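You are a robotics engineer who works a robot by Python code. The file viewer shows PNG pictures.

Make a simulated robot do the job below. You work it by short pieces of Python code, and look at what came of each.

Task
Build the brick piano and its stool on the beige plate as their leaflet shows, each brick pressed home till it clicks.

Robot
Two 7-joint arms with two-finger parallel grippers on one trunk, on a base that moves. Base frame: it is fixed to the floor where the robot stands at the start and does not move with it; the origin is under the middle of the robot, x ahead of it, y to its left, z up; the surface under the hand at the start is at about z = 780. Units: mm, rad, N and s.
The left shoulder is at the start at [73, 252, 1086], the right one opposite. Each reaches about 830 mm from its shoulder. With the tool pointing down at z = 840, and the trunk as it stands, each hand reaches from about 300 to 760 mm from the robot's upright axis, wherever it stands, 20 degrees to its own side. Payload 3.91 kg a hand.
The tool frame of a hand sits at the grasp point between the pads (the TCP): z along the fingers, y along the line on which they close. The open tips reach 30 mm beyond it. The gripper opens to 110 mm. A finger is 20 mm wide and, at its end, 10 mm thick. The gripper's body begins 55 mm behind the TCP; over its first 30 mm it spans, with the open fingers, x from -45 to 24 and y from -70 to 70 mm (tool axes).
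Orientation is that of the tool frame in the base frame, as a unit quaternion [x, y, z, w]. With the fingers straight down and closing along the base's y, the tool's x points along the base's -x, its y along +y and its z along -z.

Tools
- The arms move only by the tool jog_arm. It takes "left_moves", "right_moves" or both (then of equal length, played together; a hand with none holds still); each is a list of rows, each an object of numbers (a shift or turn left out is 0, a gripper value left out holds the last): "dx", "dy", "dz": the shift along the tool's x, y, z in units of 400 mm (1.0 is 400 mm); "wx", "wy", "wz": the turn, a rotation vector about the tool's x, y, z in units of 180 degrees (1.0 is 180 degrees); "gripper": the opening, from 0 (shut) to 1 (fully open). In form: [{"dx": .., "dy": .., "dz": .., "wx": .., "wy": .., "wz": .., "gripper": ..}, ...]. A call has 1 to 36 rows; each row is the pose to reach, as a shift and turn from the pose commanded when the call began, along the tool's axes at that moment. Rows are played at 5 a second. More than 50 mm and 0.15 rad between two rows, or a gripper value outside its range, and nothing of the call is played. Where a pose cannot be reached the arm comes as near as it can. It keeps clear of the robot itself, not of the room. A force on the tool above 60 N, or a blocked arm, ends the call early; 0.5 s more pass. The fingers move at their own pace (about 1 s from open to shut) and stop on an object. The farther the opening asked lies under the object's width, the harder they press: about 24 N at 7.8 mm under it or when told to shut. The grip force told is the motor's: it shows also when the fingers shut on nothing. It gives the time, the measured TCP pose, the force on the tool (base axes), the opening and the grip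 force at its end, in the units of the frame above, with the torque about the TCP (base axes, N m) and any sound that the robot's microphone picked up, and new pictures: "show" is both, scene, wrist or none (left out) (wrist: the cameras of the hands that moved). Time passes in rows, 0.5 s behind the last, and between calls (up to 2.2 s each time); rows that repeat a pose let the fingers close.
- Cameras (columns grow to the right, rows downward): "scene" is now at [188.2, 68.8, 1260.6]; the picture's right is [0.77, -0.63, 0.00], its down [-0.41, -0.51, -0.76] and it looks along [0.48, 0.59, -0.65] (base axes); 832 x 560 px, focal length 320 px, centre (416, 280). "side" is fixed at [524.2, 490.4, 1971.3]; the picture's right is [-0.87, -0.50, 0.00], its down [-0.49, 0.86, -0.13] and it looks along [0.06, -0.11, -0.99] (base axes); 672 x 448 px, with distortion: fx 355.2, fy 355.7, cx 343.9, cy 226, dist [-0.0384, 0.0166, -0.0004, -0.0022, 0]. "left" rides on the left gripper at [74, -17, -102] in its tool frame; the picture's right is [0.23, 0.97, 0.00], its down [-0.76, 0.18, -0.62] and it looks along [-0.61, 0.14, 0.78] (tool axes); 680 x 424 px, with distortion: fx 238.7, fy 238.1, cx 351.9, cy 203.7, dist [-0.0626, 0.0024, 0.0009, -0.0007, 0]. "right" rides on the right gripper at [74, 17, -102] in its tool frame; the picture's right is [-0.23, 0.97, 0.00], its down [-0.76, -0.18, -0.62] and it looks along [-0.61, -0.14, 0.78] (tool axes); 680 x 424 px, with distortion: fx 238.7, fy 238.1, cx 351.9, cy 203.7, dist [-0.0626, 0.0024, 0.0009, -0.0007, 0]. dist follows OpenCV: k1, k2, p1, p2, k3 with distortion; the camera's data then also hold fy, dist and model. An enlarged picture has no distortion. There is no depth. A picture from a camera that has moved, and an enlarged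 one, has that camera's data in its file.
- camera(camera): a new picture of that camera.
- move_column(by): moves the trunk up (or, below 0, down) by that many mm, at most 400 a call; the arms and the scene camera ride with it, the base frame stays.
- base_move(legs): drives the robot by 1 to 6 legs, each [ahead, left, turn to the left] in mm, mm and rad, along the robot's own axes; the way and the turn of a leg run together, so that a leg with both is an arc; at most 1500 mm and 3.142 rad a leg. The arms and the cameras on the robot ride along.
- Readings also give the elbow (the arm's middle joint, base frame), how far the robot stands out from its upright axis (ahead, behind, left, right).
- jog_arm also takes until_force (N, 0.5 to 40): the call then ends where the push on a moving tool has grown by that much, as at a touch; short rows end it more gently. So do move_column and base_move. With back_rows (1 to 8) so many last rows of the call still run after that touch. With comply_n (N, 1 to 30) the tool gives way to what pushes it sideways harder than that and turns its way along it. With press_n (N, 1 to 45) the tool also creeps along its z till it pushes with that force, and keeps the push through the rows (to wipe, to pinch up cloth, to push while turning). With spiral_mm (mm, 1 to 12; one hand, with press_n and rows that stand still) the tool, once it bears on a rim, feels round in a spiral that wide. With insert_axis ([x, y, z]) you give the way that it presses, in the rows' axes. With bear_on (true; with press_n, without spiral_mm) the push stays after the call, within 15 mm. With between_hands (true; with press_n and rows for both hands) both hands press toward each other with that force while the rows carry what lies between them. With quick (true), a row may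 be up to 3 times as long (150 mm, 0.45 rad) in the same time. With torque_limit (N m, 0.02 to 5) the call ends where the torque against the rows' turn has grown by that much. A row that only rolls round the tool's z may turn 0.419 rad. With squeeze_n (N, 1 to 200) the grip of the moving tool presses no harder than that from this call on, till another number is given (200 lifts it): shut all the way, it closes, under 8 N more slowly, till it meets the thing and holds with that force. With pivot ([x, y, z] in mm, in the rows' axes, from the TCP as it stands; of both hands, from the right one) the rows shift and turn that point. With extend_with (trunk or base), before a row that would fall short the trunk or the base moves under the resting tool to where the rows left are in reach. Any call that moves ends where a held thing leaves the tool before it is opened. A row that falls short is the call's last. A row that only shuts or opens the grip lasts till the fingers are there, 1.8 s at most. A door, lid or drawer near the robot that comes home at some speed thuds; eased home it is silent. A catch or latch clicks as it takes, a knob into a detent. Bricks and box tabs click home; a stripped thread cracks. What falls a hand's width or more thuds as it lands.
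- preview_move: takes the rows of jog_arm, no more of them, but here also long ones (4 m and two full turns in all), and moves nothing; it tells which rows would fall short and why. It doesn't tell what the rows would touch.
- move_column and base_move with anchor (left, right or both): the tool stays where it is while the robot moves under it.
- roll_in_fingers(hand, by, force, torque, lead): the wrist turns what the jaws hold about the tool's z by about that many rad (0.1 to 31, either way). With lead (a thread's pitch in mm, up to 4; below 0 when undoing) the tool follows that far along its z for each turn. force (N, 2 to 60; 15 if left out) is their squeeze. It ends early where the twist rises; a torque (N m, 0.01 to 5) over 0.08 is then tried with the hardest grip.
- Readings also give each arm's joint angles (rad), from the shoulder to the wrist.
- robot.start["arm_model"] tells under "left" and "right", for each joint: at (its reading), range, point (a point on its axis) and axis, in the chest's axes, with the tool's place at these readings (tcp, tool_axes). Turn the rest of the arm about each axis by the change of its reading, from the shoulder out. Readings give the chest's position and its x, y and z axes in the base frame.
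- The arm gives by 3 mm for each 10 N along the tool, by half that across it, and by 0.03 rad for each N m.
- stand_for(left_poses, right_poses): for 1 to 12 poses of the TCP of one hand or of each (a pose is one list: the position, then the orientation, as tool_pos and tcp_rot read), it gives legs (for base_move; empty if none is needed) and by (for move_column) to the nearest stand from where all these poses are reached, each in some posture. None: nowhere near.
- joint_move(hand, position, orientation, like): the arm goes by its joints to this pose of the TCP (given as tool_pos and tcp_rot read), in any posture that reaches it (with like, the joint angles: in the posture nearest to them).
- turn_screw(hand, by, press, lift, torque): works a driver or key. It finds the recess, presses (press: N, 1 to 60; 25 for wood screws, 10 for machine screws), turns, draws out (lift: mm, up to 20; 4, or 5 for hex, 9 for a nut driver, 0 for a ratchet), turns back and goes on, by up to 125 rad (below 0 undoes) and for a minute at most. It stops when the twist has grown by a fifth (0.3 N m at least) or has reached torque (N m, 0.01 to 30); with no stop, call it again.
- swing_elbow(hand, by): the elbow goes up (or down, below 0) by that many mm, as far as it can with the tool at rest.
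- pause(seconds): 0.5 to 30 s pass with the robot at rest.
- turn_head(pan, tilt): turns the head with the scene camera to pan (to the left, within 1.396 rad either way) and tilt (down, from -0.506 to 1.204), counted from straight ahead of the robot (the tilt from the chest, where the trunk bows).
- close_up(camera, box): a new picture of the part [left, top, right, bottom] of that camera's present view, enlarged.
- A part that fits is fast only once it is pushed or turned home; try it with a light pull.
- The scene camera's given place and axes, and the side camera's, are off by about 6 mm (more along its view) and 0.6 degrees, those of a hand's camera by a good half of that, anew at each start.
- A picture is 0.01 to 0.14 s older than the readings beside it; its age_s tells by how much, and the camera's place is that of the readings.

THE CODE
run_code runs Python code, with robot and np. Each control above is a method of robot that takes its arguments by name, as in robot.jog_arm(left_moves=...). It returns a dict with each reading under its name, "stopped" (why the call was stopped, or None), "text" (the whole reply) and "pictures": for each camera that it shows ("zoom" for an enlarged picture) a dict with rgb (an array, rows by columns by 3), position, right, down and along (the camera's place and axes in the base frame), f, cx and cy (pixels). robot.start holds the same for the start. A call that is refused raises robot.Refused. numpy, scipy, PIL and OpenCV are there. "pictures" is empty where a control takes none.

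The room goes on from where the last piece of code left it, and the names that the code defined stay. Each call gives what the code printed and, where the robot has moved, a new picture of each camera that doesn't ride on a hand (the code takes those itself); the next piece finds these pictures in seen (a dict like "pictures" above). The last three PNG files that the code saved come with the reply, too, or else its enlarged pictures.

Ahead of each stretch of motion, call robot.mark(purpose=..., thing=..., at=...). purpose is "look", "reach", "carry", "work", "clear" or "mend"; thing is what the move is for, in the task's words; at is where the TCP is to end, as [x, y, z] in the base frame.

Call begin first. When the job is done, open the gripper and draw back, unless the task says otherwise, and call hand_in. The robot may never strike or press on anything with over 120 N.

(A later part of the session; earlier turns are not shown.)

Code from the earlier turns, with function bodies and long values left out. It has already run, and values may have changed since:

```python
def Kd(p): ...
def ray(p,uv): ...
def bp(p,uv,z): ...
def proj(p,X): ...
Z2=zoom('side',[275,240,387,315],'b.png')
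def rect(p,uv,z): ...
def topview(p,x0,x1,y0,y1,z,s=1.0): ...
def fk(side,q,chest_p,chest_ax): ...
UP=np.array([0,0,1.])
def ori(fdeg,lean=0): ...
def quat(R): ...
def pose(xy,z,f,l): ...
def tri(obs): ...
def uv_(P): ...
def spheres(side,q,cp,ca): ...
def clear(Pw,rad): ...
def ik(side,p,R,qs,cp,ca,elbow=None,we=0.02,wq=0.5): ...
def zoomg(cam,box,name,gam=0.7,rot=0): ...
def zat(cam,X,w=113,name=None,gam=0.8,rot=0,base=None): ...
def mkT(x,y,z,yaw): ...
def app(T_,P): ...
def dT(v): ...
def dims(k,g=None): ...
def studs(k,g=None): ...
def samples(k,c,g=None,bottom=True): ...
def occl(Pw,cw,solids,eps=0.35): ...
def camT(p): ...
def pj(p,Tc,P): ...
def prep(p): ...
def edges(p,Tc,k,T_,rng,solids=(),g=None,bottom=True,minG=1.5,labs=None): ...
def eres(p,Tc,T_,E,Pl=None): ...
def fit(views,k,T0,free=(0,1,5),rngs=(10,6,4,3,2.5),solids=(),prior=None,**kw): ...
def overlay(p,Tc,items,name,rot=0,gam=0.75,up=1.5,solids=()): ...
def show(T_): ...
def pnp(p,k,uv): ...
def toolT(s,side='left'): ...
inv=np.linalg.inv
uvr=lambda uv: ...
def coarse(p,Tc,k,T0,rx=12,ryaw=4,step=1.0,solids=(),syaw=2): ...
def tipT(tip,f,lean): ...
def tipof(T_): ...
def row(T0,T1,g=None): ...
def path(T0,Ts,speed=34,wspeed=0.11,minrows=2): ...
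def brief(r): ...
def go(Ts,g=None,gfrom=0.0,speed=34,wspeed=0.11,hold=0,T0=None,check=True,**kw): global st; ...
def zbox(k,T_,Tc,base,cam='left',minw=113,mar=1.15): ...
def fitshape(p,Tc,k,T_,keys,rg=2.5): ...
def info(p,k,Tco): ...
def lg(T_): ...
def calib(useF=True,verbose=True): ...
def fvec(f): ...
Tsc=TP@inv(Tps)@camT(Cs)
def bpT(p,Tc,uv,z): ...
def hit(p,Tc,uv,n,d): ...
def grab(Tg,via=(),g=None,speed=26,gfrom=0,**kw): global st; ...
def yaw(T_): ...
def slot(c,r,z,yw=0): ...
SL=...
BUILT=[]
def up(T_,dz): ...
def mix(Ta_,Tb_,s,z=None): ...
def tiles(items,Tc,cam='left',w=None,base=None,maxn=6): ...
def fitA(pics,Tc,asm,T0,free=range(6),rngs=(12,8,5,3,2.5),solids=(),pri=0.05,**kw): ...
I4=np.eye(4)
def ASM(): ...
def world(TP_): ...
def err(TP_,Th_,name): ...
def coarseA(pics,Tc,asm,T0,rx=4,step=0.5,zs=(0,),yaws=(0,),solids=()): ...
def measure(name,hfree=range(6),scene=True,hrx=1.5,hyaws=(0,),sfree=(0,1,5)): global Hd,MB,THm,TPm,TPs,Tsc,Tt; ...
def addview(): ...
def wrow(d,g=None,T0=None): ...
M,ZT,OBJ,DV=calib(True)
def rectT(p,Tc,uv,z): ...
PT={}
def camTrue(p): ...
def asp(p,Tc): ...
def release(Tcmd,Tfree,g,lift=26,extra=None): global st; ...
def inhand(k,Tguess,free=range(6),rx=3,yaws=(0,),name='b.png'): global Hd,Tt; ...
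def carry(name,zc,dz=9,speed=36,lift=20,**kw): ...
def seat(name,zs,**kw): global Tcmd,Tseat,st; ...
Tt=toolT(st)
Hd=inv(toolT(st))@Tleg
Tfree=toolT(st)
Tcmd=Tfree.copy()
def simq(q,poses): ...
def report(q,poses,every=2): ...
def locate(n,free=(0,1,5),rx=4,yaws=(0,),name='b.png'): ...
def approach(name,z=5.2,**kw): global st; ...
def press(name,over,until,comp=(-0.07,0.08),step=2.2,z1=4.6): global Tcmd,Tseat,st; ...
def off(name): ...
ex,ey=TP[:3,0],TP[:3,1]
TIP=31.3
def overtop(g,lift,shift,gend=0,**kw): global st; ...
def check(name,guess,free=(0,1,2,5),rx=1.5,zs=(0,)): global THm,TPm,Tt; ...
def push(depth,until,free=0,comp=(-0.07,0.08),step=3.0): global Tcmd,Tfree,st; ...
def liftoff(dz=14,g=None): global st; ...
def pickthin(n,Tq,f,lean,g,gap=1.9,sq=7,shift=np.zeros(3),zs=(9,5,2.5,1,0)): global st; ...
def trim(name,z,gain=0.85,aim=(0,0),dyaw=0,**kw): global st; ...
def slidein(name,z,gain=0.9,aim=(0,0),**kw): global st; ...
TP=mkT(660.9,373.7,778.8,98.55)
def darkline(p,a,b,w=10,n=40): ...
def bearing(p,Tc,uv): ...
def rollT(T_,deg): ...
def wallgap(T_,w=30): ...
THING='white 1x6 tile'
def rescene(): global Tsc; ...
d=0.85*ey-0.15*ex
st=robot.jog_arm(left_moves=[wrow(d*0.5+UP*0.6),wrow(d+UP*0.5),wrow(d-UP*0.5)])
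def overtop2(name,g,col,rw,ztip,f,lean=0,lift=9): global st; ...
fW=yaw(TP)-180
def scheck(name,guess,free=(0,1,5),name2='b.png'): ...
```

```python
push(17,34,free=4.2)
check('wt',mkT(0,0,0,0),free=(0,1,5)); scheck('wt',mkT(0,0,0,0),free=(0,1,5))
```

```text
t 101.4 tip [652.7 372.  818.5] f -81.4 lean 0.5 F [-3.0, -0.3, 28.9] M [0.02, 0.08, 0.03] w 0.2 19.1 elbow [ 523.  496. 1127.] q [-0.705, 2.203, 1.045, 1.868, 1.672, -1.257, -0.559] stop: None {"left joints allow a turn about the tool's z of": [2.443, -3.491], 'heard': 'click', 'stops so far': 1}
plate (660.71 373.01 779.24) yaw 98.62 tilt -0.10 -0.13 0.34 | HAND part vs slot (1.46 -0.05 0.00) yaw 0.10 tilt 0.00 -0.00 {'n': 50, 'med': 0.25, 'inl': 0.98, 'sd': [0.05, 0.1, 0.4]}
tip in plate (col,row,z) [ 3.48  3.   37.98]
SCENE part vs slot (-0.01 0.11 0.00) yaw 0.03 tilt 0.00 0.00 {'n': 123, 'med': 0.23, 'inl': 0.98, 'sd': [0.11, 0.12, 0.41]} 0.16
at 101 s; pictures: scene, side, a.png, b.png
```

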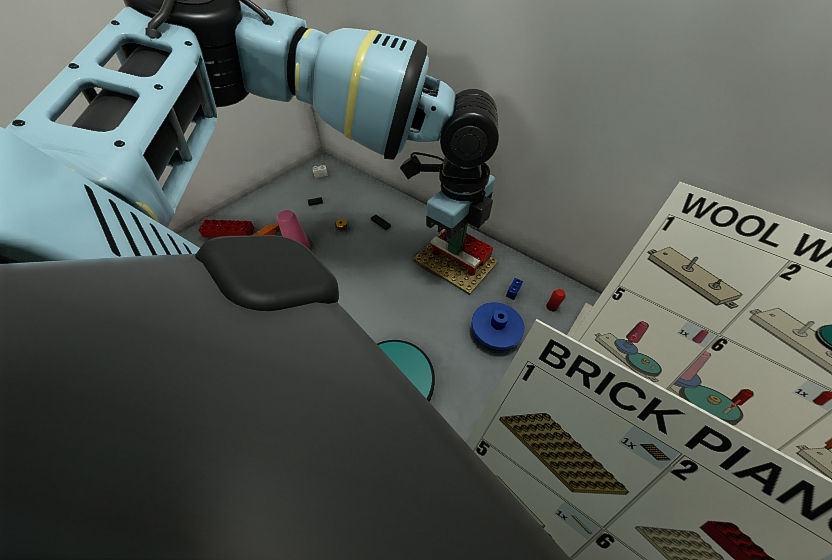

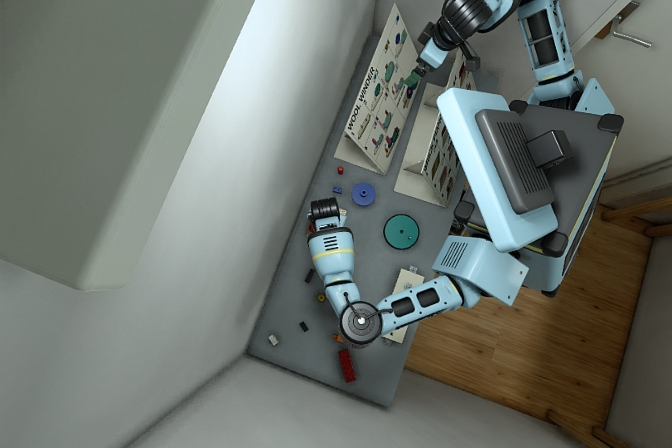

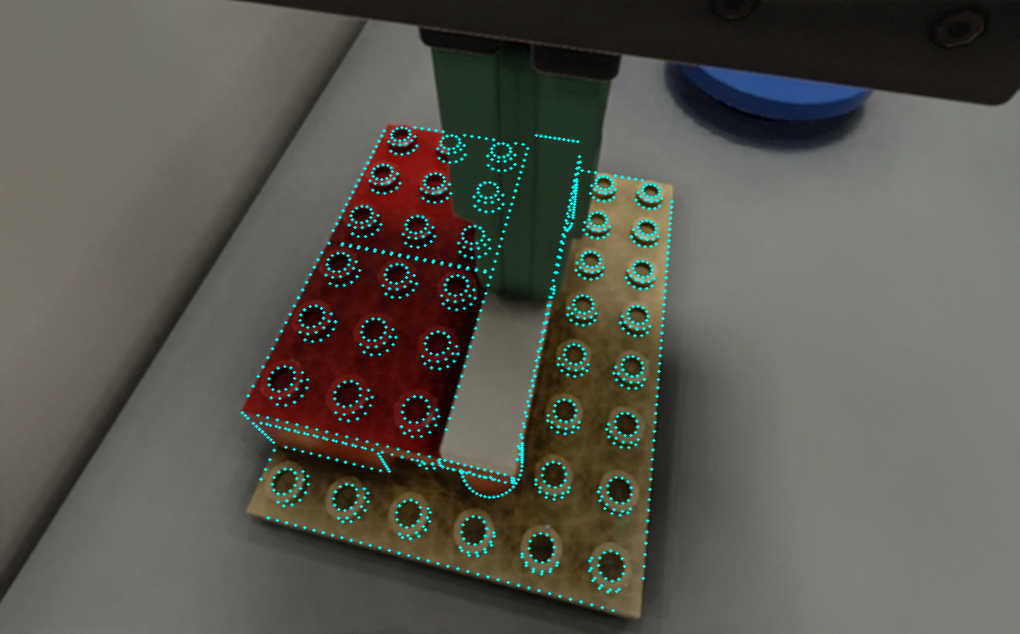

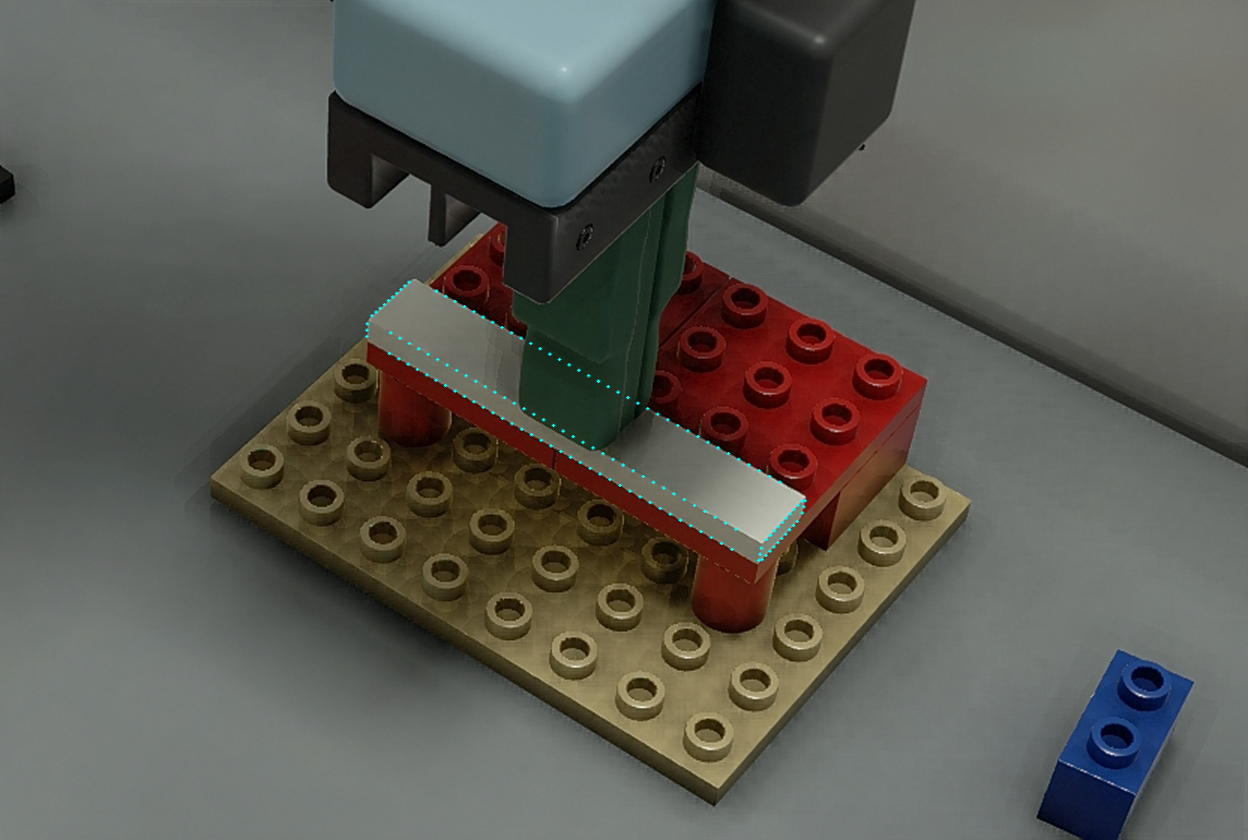

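```python
BUILT.append('wt'); THING='black 1x3 tile'
k,T_,Z=PT['k3']; f3=yaw(T_)-90; Tg=tipT(T_[:3,3]+3.7*fvec(f3)+UP*2.7,f3,0); T0=up(Tfree,12); Th=up(Tg,14)
robot.mark(purpose='reach',thing=THING,at=Tg[:3,3].tolist())
go([up(Tfree,-2),T0,mix(T0,Th,0.45,832),mix(T0,Th,0.93,812),Th],g=60,gfrom=0.15,speed=36,wspeed=.12,T0=Tcmd,squeeze_n=7)
Tq=locate('k3',free=(0,1,5),rx=3,yaws=(-1,0,1))
```

```text
t 105.2 tip [625.  553.7 795.8] f 4.0 lean 0.2 F [0.0, -0.4, -0.7] M [-0.02, -0.01, -0.02] w 60.2 0.1 elbow [ 438.  573. 1099.] q [-0.63, 1.857, 0.911, 1.719, 1.637, -1.278, 0.456] stop: None {"left joints allow a turn about the tool's z of": [3.316, -2.443], 'stops so far': 1}
k3 was (621.41 552.25 778.86) yaw 94.14 tilt 0.00 0.00 
 now (622.20 553.13 778.86) yaw 94.06 tilt 0.00 0.00 {'n': 77, 'med': 0.32, 'inl': 0.69, 'sd': [0.07, 0.05, 0.39]}
at 105 s; pictures: scene, side, a.png, b.png
```

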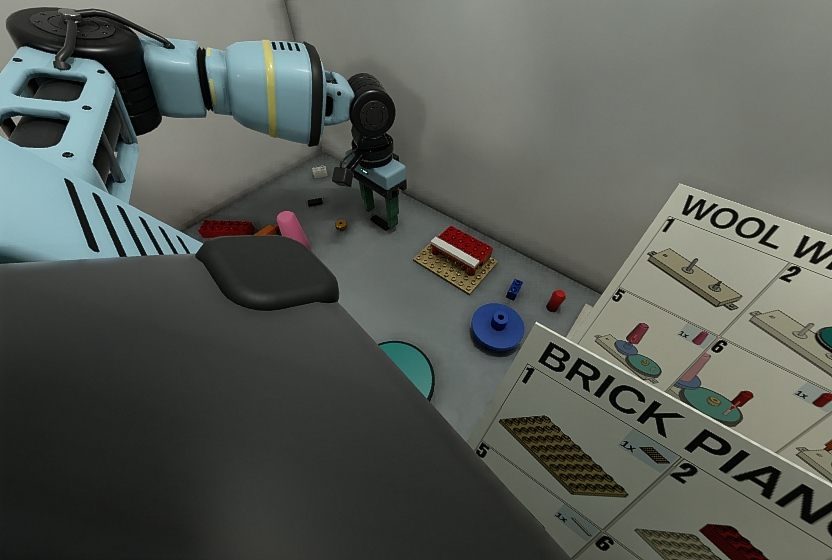

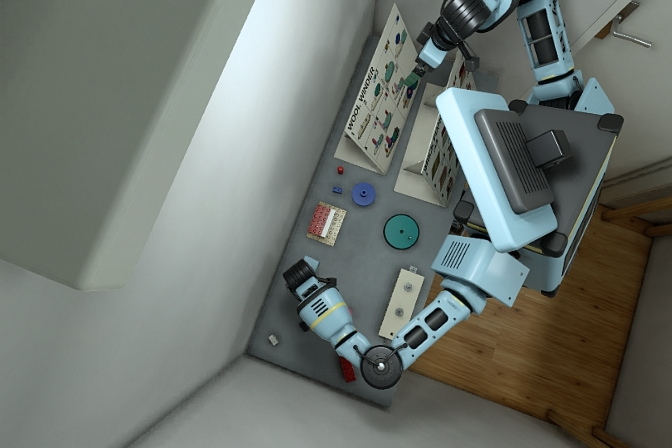

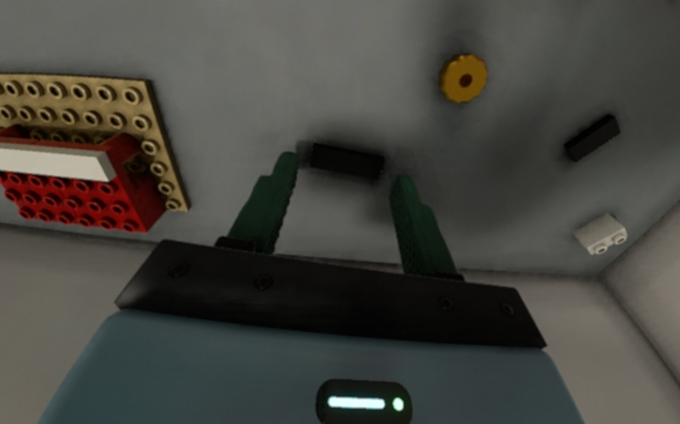

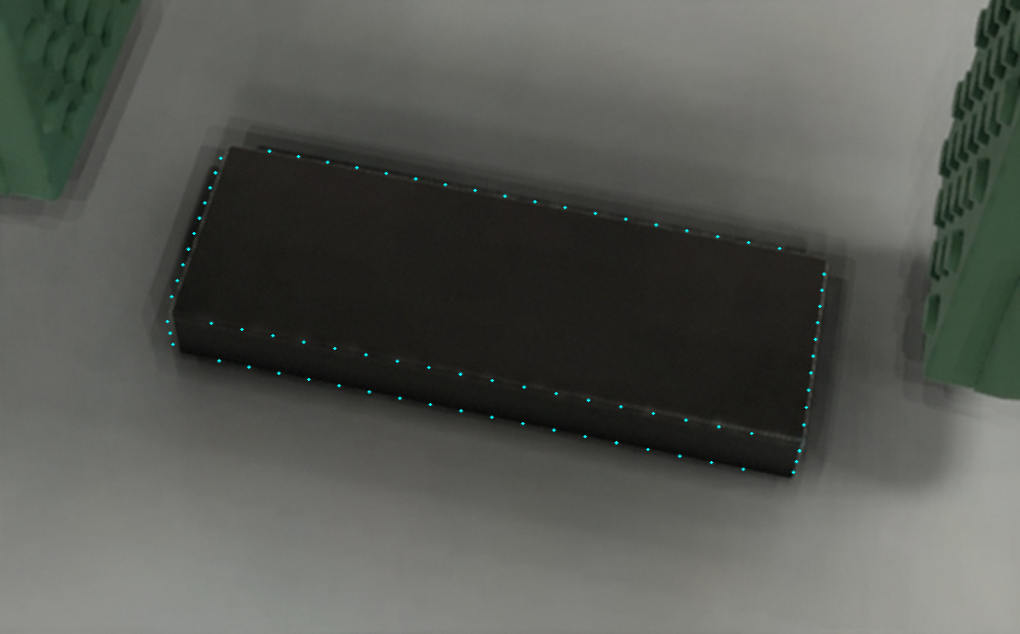

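```python
def tablez():
    Tc=toolT(st)@M; base=list(robot.camera(camera='left')['pictures'].values())[0]; pp_=tiles(world(TP),Tc,base=base,w=150,maxn=4)
    T1=coarseA(pp_,Tc,ASM(),TP,rx=3,zs=(-1,0,1)); T1,i=fitA(pp_,Tc,ASM(),T1,rngs=(5,4,3,2.5)); print('plate',show(T1),i); return T1
T1=tablez(); n_=T1[:3,2]; zt=T1[2,3]-(n_[:2]@(Tq[:2,3]-T1[:2,3]))/n_[2]; print(zt)
Tq[2,3]=(zt+T1[2,3])/2; PT['k3']=('t13',Tq,Z2); Tq=locate('k3',free=(0,1,5),rx=1.5); Tq_=locate('k3',free=(0,1,2,5),rx=1.5)
f3=yaw(Tq)-90
Tg=pickthin('k3',Tq,f3,0,55,gap=2.7,shift=3.7*fvec(f3))
Tq=locate('k3',free=(0,1,2,5),rx=2); H_=inv(toolT(st))@Tq; print(show(H_@np.diag([1,-1,-1,1.])))
```

```text
plate (660.16 374.55 778.31) yaw 98.64 tilt -0.02 -0.08 {'n': 2026, 'med': 0.45, 'inl': 0.85, 'sd': [0.09, 0.06, 0.06, 0.08, 0.07, 0.06]}
778.3712341781127
k3 was (622.20 553.13 778.34) yaw 94.06 tilt 0.00 0.00 
 now (622.45 553.08 778.34) yaw 94.06 tilt 0.00 0.00 {'n': 78, 'med': 0.32, 'inl': 0.76, 'sd': [0.06, 0.05, 0.38]}
k3 was (622.20 553.13 778.34) yaw 94.06 tilt 0.00 0.00 
 now (623.02 553.08 777.11) yaw 94.10 tilt 0.00 0.00 {'n': 79, 'med': 0.28, 'inl': 0.94, 'sd': [0.06, 0.15, 0.29, 0.45]}
t 106.7 tip [628.2 554.6 781.6] f 4.0 lean 0.1 F [-0.3, 0.7, 0.6] M [-0.01, 0.0, -0.01] w 55.1 0.1 elbow [ 445.  571. 1097.] q [-0.675, 1.868, 0.923, 1.705, 1.628, -1.246, 0.457] stop: None {"left joints allow a turn about the tool's z of": [3.316, -2.443], 'stops so far': 1}
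k3 was (622.45 553.08 778.34) yaw 94.06 tilt 0.00 0.00 
 now (624.48 554.30 778.45) yaw 94.04 tilt 0.00 0.00 {'n': 78, 'med': 0.43, 'inl': 0.69, 'sd': [0.07, 0.2, 0.38, 0.48]}
(3.73 -0.00 33.15) yaw 89.98 tilt -0.11 0.00
at 107 s; pictures: scene, side, a.png, b.png
```

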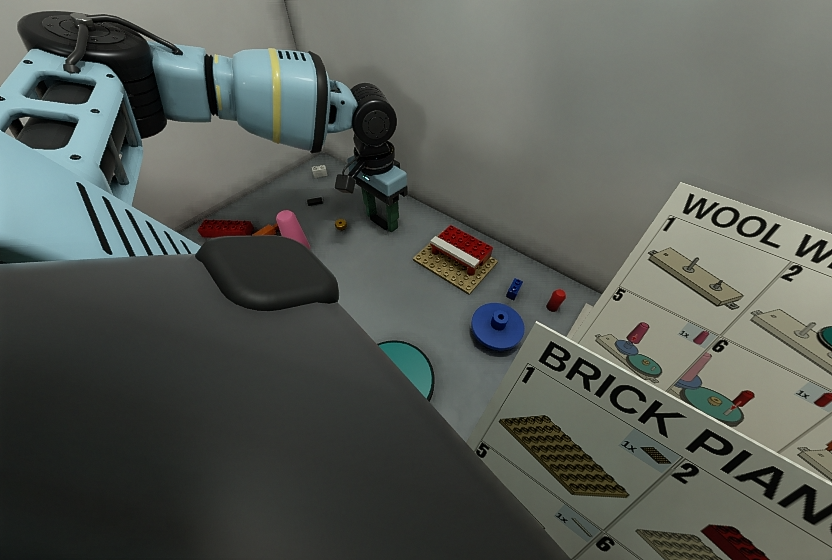

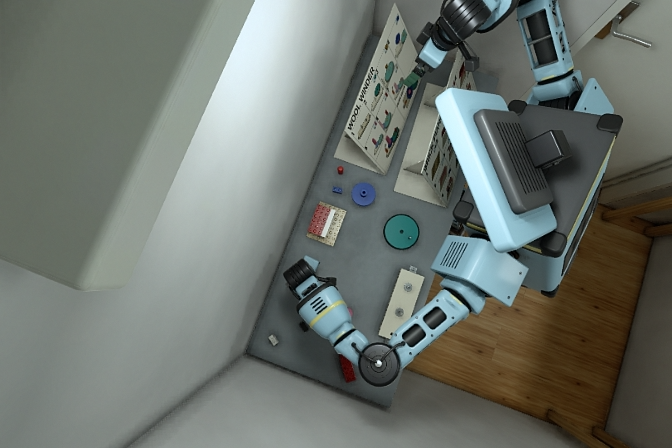

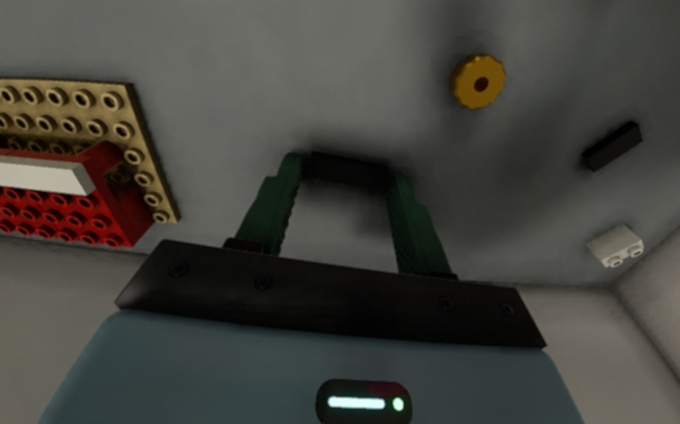

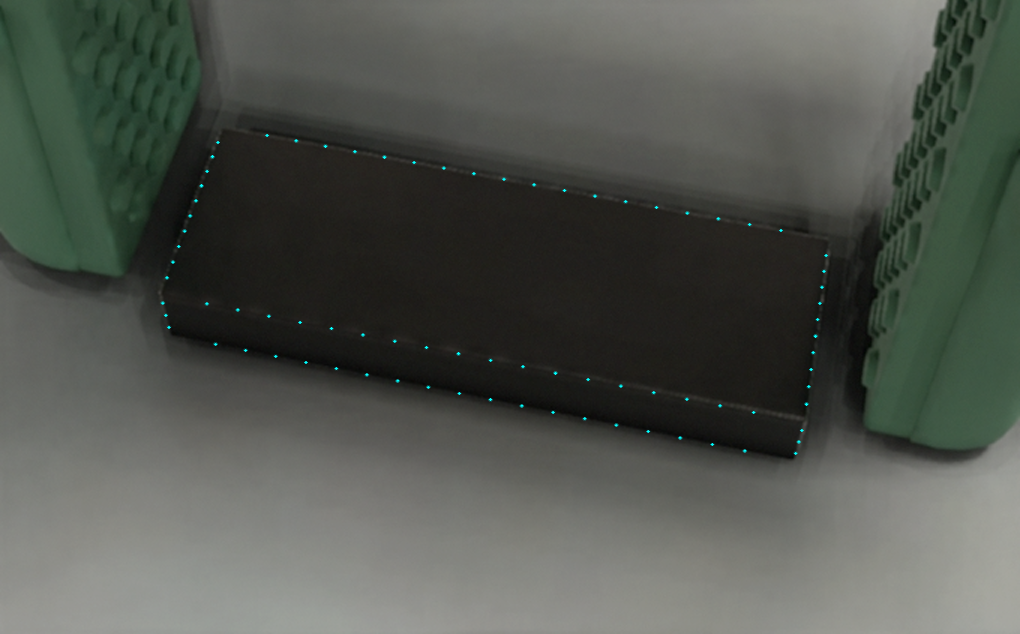

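```python
T1=tablez(); zt=T1[2,3]
st=robot.jog_arm(left_moves=[wrow(UP*0,0)],squeeze_n=7); brief(st)
T1=tablez(); Tq[2,3]=T1[2,3]; Tq=inhand('t13',Tq,free=(0,1,5),rx=2,name='c.png')
assert 45<st['left_width']<49
T0=toolT(st); Tpl=TP@SL['k3'][1]@inv(Hd); Th=up(Tpl,9); Th[:3,3]+=-1.0*ey; print(show(Tpl),wallgap(Tpl,55))
robot.mark(purpose='carry',thing=THING,at=Tpl[:3,3].tolist())
go([up(T0,18),mix(T0,Th,0.2,828),mix(T0,Th,0.5,834),mix(T0,Th,0.93,832),Th],speed=34)
measure('k3',hfree=(0,1,5))
```

```text
plate (661.63 375.78 779.31) yaw 98.60 tilt -0.02 -0.02 {'n': 1794, 'med': 0.47, 'inl': 0.83, 'sd': [0.09, 0.06, 0.06, 0.08, 0.07, 0.07]}
t 107.7 tip [628.2 554.6 781.6] f 4.0 lean 0.1 F [0.0, -0.2, -0.2] M [0.0, -0.01, 0.0] w 47.4 6.9 elbow [ 445.  571. 1097.] q [-0.675, 1.868, 0.923, 1.705, 1.628, -1.246, 0.457] stop: None {"left joints allow a turn about the tool's z of": [3.316, -2.443], 'stops so far': 1}
plate (661.62 375.82 779.29) yaw 98.60 tilt -0.02 -0.01 {'n': 1798, 'med': 0.47, 'inl': 0.83, 'sd': [0.09, 0.06, 0.06, 0.08, 0.07, 0.07]}
part (624.01 554.26 779.29) yaw 93.87 tilt 0.00 0.00 {'n': 63, 'med': 0.28, 'inl': 0.73, 'sd': [0.15, 0.04, 0.35]} 
 in tool (4.20 -0.01 32.31) yaw 90.15 tilt -0.11 0.00
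(676.54 351.74 843.11) yaw -171.30 tilt 0.00 179.89 (np.float64(38.0), np.float64(462.7))
t 110.0 tip [678.  351.8 821.5] f 9.1 lean 0.3 F [1.0, 0.4, -0.3] M [-0.02, 0.01, 0.01] w 47.4 6.8 elbow [ 544.  470. 1139.] q [-0.696, 2.314, 1.03, 1.768, 1.74, -1.244, 1.007] stop: None {"left joints allow a turn about the tool's z of": [4.014, -1.92], 'stops so far': 1}
held in tool (4.28 -0.09 32.31) yaw 90.10 tilt -0.11 0.00 {'n': 67, 'med': 0.51, 'inl': 0.88, 'sd': [0.13, 0.05, 0.41]}
plate (662.71 375.16 778.35) yaw 98.74 tilt -0.08 -0.08 {'n': 1163, 'med': 0.44, 'inl': 0.81, 'sd': [0.04, 0.04, 0.07, 0.14, 0.16, 0.08]}
HAND: held vs slot (-1.51 0.71 8.88) yaw 0.22 tilt 0.06 0.30
SCENE: held vs slot (-1.43 0.68 8.88) yaw 0.12 tilt 0.07 0.30 {'n': 58, 'med': 0.38, 'inl': 0.93, 'sd': [0.44, 0.22, 1.84]} plate moved (0.11 0.21 1.52) yaw -0.04 tilt 0.00 -0.04 0.15
at 110 s; pictures: scene, side, c.png, a.png, b.png
```

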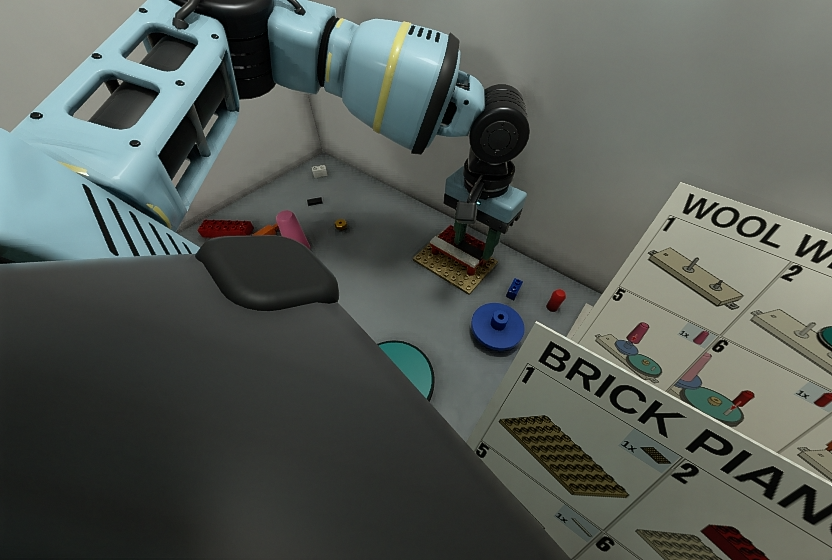

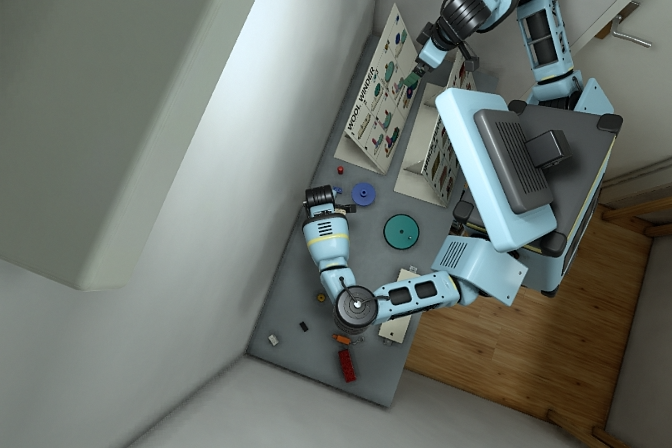

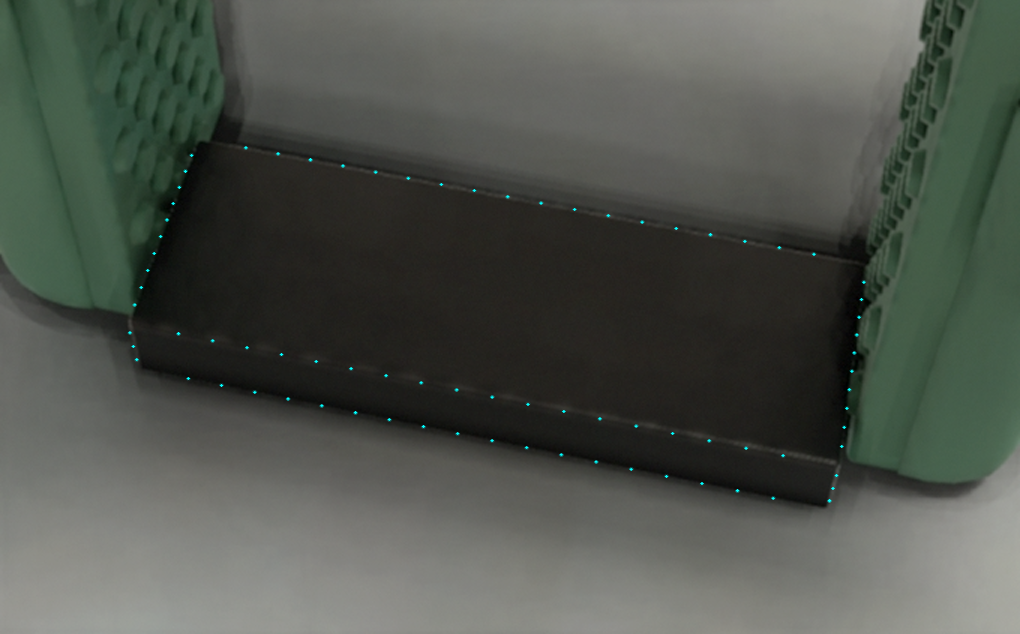

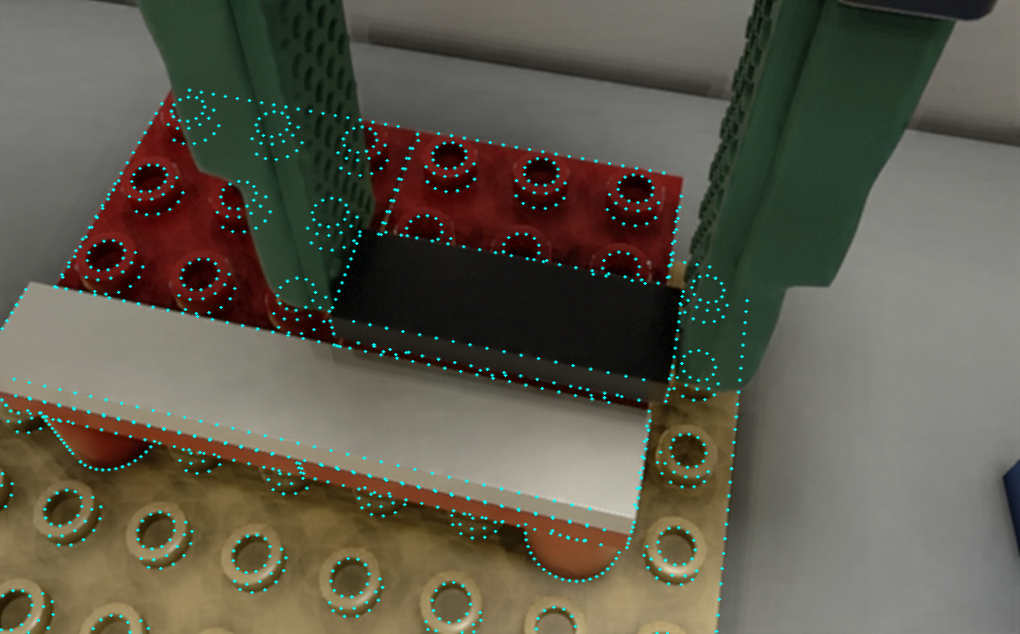

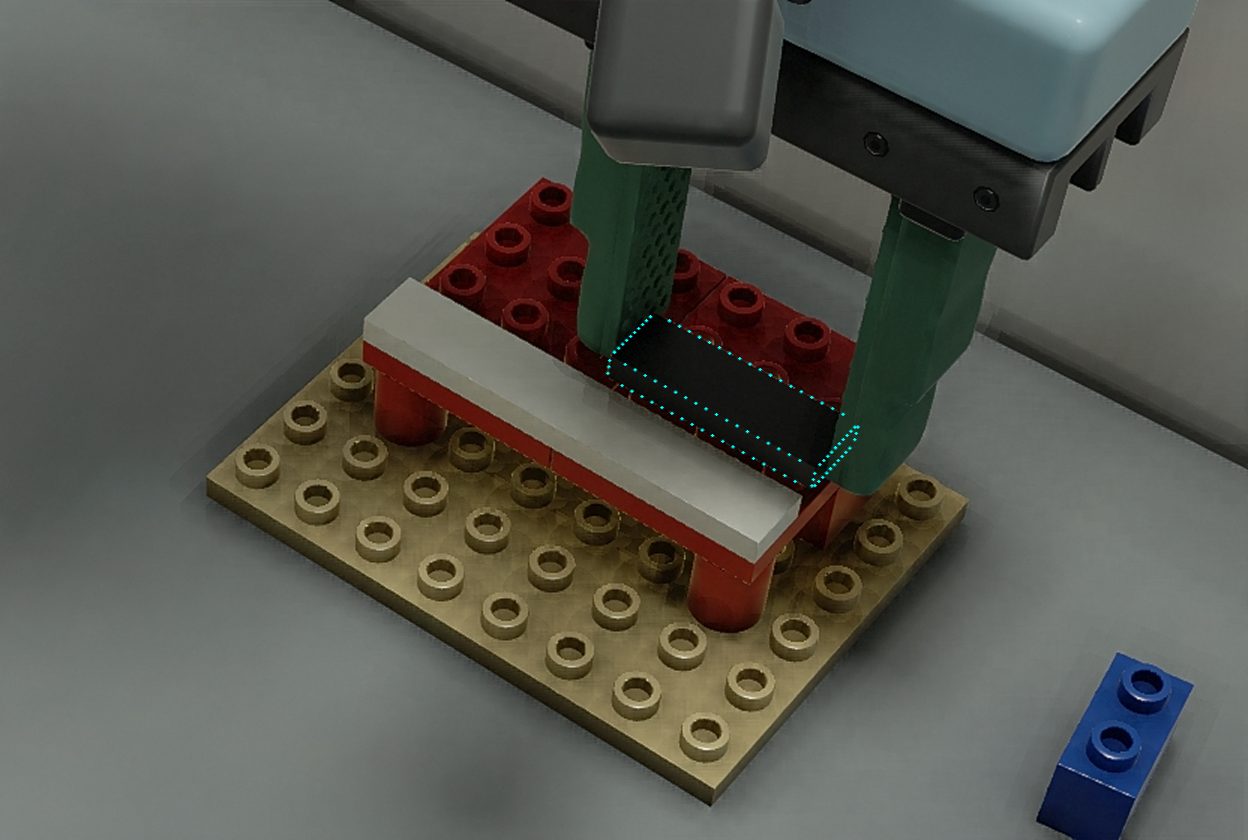

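```python
trim('k3',4.9,gain=0.9,aim=(0,-0.9),hfree=(0,1,5))
o=off('k3')
if o[2]<5.9 and o[1]<0.3: slidein('k3',3.3,gain=0.85,hfree=(0,1,5))
```

```text
t 110.7 tip [677.9 353.1 817.7] f 8.9 lean 0.3 F [0.2, -0.1, 0.3] M [0.02, 0.01, 0.03] w 47.4 7.4 elbow [ 549.  474. 1136.] q [-0.705, 2.314, 1.025, 1.761, 1.735, -1.236, 1.0] stop: None {"left joints allow a turn about the tool's z of": [4.014, -2.094], 'stops so far': 1}
held in tool (4.28 -0.12 32.31) yaw 90.05 tilt -0.11 0.00 {'n': 68, 'med': 0.87, 'inl': 0.62, 'sd': [0.08, 0.06, 0.45]}
plate (661.57 375.14 778.89) yaw 98.69 tilt -0.10 -0.09 {'n': 1169, 'med': 0.46, 'inl': 0.78, 'sd': [0.04, 0.04, 0.07, 0.14, 0.15, 0.07]}
HAND: held vs slot (-0.37 -0.54 4.54) yaw 0.21 tilt 0.08 0.31
t 111.6 tip [678.5 351.4 818.2] f 8.9 lean 0.3 F [0.1, 0.3, 0.2] M [-0.01, 0.0, 0.0] w 47.4 7.5 elbow [ 549.  474. 1136.] q [-0.703, 2.314, 1.025, 1.765, 1.735, -1.236, 1.004] stop: None {"left joints allow a turn about the tool's z of": [4.014, -1.92], 'stops so far': 1}
held in tool (4.21 -0.15 32.31) yaw 90.02 tilt -0.11 0.00 {'n': 65, 'med': 0.77, 'inl': 0.66, 'sd': [0.09, 0.08, 0.56]}
plate (662.84 374.12 779.43) yaw 98.67 tilt -0.14 -0.07 {'n': 1151, 'med': 0.45, 'inl': 0.79, 'sd': [0.04, 0.04, 0.07, 0.14, 0.16, 0.07]}
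HAND: held vs slot (-0.93 0.15 4.53) yaw 0.26 tilt 0.13 0.29
at 112 s; pictures: scene, side, a.png
```

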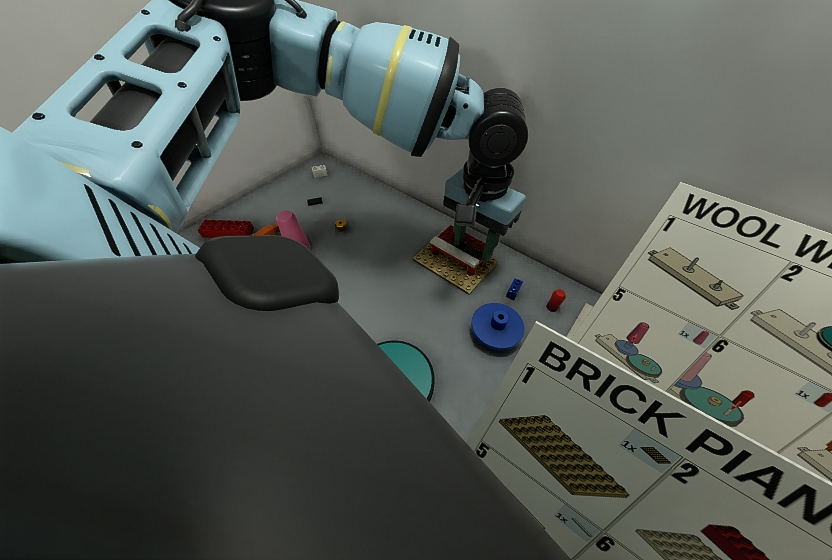

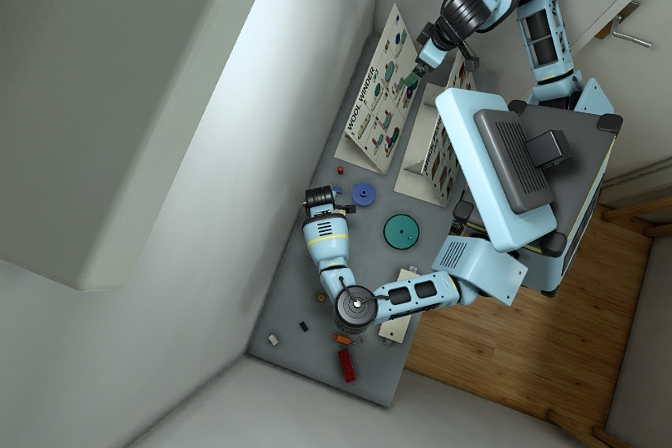

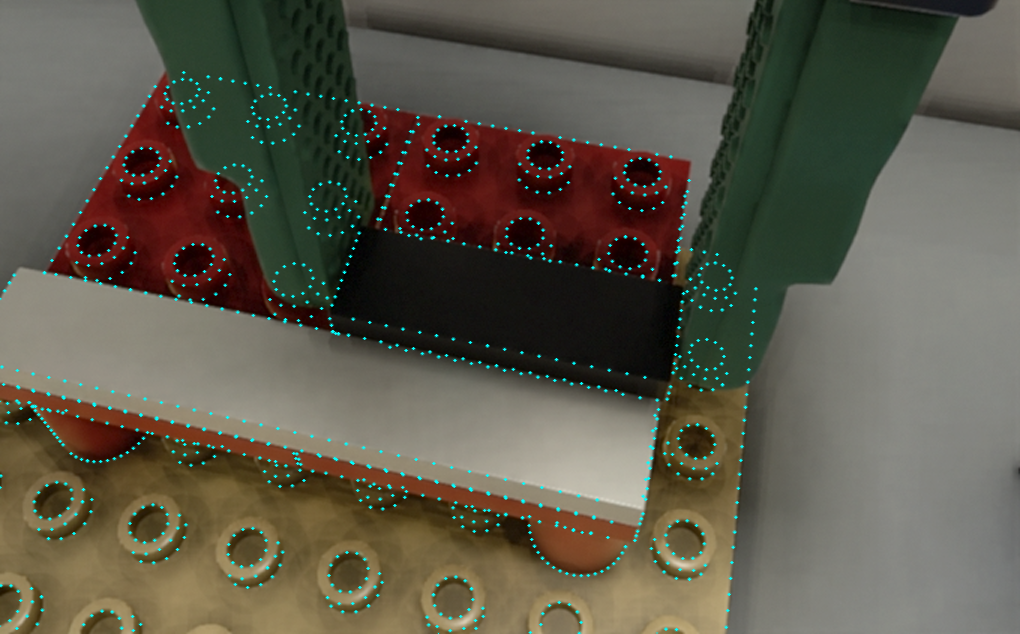

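```python
def nudge(name,gain=0.95,dz=-0.3,**kw):
    global st
    o=off(name); Rs=(TPm@SL[name][1])[:3,:3]; d=-(Rs[:,:2]@o[:2])*gain; d[2]=0
    robot.mark(purpose='carry',thing=THING,at=(toolT(st)[:3,3]+d).tolist())
    st=robot.jog_arm(left_moves=[wrow(d+UP*0.2),wrow(d+UP*dz)]); brief(st); measure(name,**kw)
nudge('k3',hfree=(0,1,5))
```

```text
t 112.4 tip [677.6 352.6 816.4] f 8.9 lean 0.3 F [-0.3, 0.0, 0.4] M [-0.05, -0.01, -0.01] w 47.4 7.1 elbow [ 549.  470. 1136.] q [-0.707, 2.316, 1.025, 1.761, 1.733, -1.234, 1.002] stop: None {"left joints allow a turn about the tool's z of": [4.014, -2.094], 'stops so far': 1}
held in tool (4.25 -0.05 32.31) yaw 90.13 tilt -0.11 0.00 {'n': 55, 'med': 0.7, 'inl': 0.73, 'sd': [0.11, 0.06, 0.43]}
plate (661.80 374.43 778.67) yaw 98.82 tilt -0.10 -0.04 {'n': 1138, 'med': 0.45, 'inl': 0.8, 'sd': [0.04, 0.04, 0.07, 0.14, 0.16, 0.07]}
HAND: held vs slot (-0.03 0.00 3.47) yaw -0.00 tilt 0.08 0.27
SCENE: held vs slot (-0.02 -0.01 3.47) yaw 0.10 tilt 0.08 0.27 {'n': 42, 'med': 0.34, 'inl': 0.88, 'sd': [0.41, 0.25, 2.35]} plate moved (-0.29 -0.25 1.40) yaw 0.08 tilt -0.01 -0.05 0.16
at 112 s; pictures: scene, side, a.png, b.png
```

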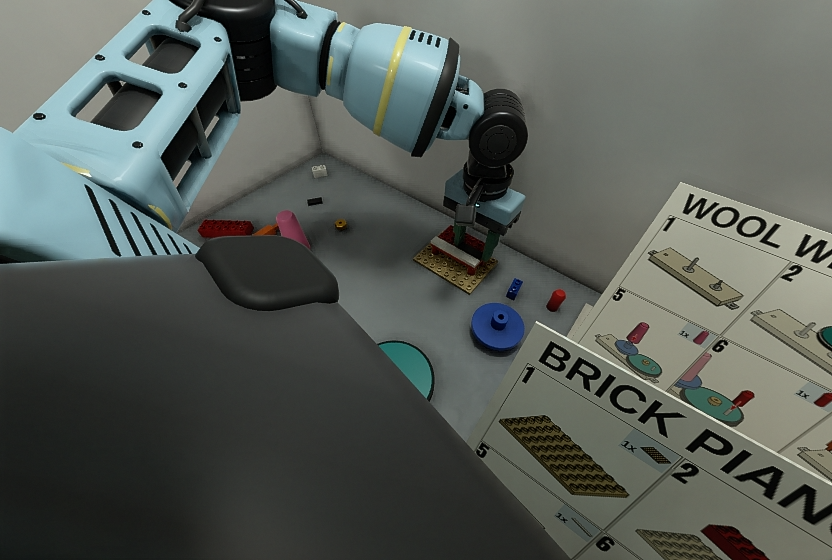

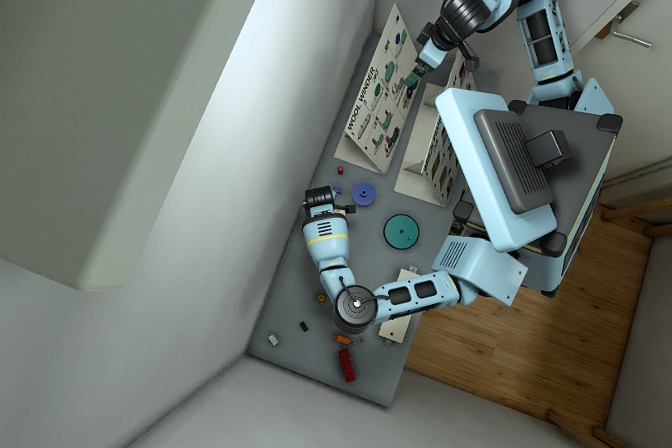

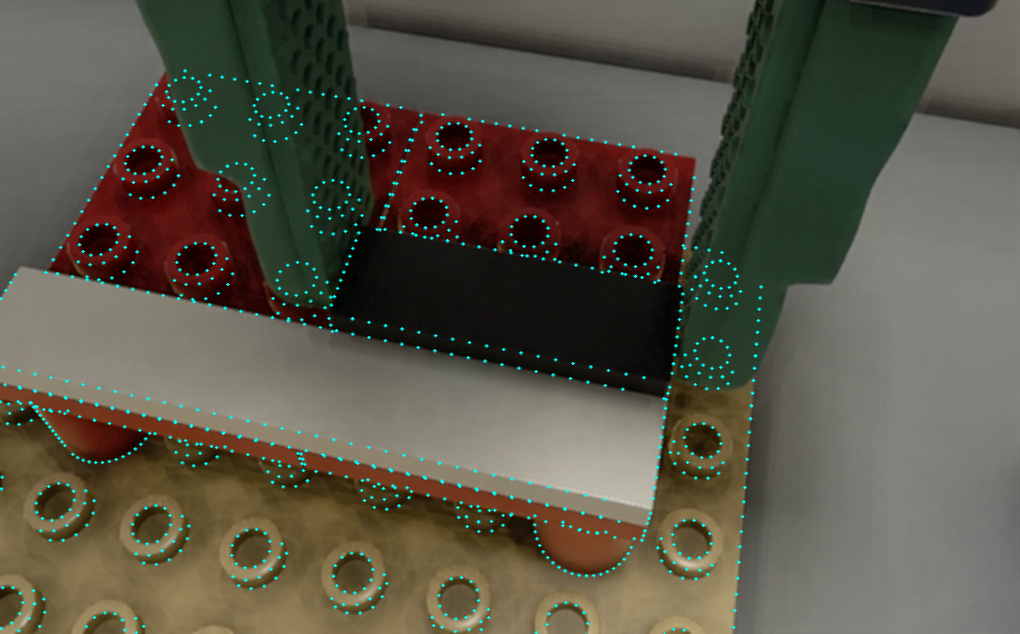

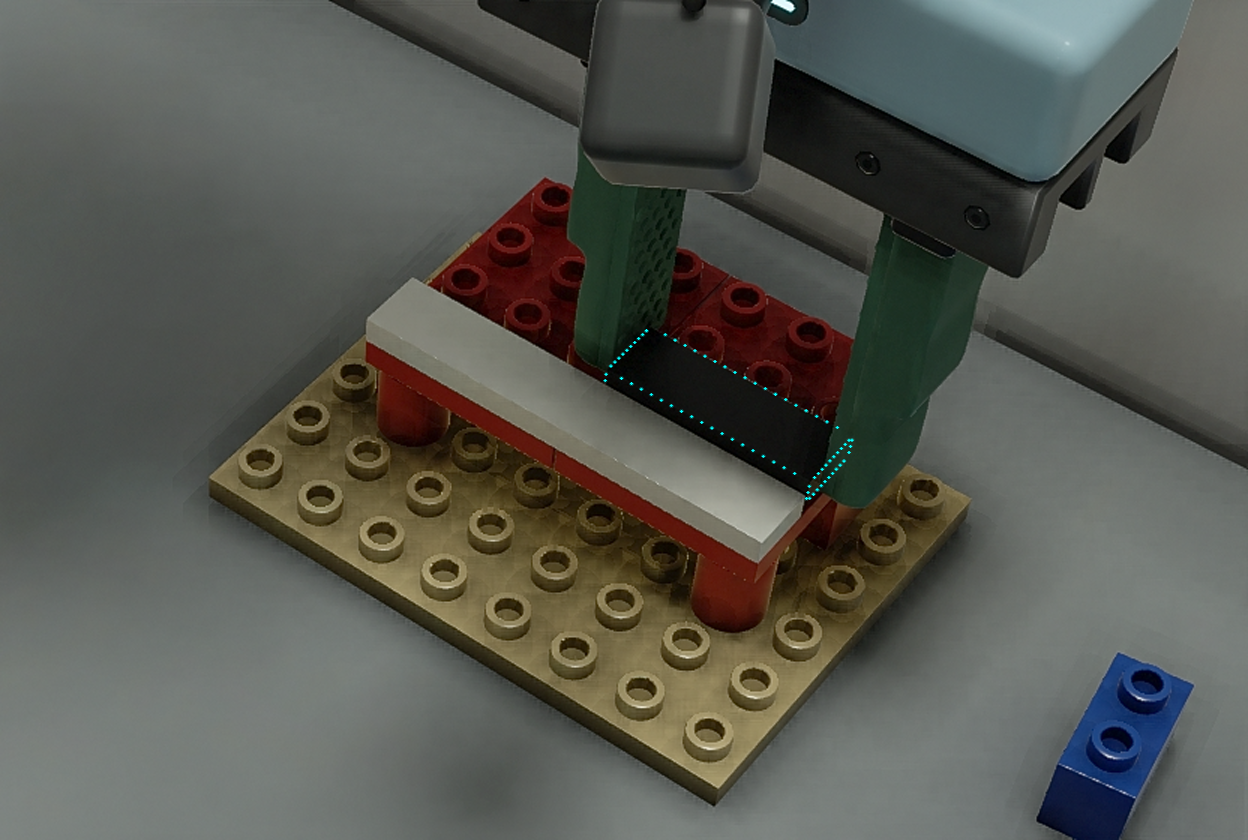

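```python
fP=yaw(TP)-90
overtop2('k3',54,5,1.8,45.5,fP,lift=9.5)
check('k3',mkT(0,0,3.5,0),free=(0,1,5)); scheck('k3',mkT(0,0,3.5,0))
if np.hypot(*off('k3')[:2])<0.7:
    gap=app(inv(TPm),app(Tt,[0,0,TIP]))[2]-41.5
    push(14,28,free=gap); check('k3',mkT(0,0,0,0),free=(0,1,5)); scheck('k3',mkT(0,0,0,0))
```

```text
t 114.3 tip [676.4 352.5 824.6] f 8.4 lean 0.3 F [0.9, -0.7, 1.0] M [0.0, -0.04, -0.01] w 29.5 0.1 elbow [ 544.  473. 1140.] q [-0.686, 2.304, 1.026, 1.775, 1.742, -1.241, 0.993] stop: None {"left joints allow a turn about the tool's z of": [4.014, -2.094], 'stops so far': 1}
plate (661.64 373.77 778.10) yaw 98.63 tilt -0.02 0.10 0.43 | HAND part vs slot (0.25 0.14 3.50) yaw -0.01 tilt 0.00 -0.00 {'n': 49, 'med': 0.22, 'inl': 0.92, 'sd': [0.06, 0.06, 0.48]}
tip in plate (col,row,z) [ 4.95  1.79 45.23]
SCENE part vs slot (-0.00 0.02 3.50) yaw -0.32 tilt 0.00 0.00 {'n': 61, 'med': 0.26, 'inl': 0.95, 'sd': [0.13, 0.44, 2.32]} 0.17
t 116.7 tip [676.1 353.  816.9] f 8.5 lean 0.3 F [-2.2, 1.6, 21.7] M [0.0, 0.17, -0.02] w 0.1 10.3 elbow [ 545.  471. 1133.] q [-0.7, 2.311, 1.018, 1.766, 1.73, -1.223, 0.993] stop: None {"left joints allow a turn about the tool's z of": [4.014, -1.92], 'heard': 'click', 'stops so far': 1}
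plate (661.23 374.26 777.55) yaw 98.79 tilt -0.08 0.01 0.42 | HAND part vs slot (0.12 0.42 0.00) yaw -0.02 tilt 0.00 -0.00 {'n': 48, 'med': 0.23, 'inl': 0.88, 'sd': [0.06, 0.06, 0.42]}
tip in plate (col,row,z) [ 4.95  1.78 38.09]
SCENE part vs slot (-0.06 0.46 0.00) yaw -0.14 tilt 0.00 0.00 {'n': 60, 'med': 0.16, 'inl': 0.93, 'sd': [0.14, 0.18, 1.28]} 0.15
at 117 s; pictures: scene, side, a.png, b.png
```

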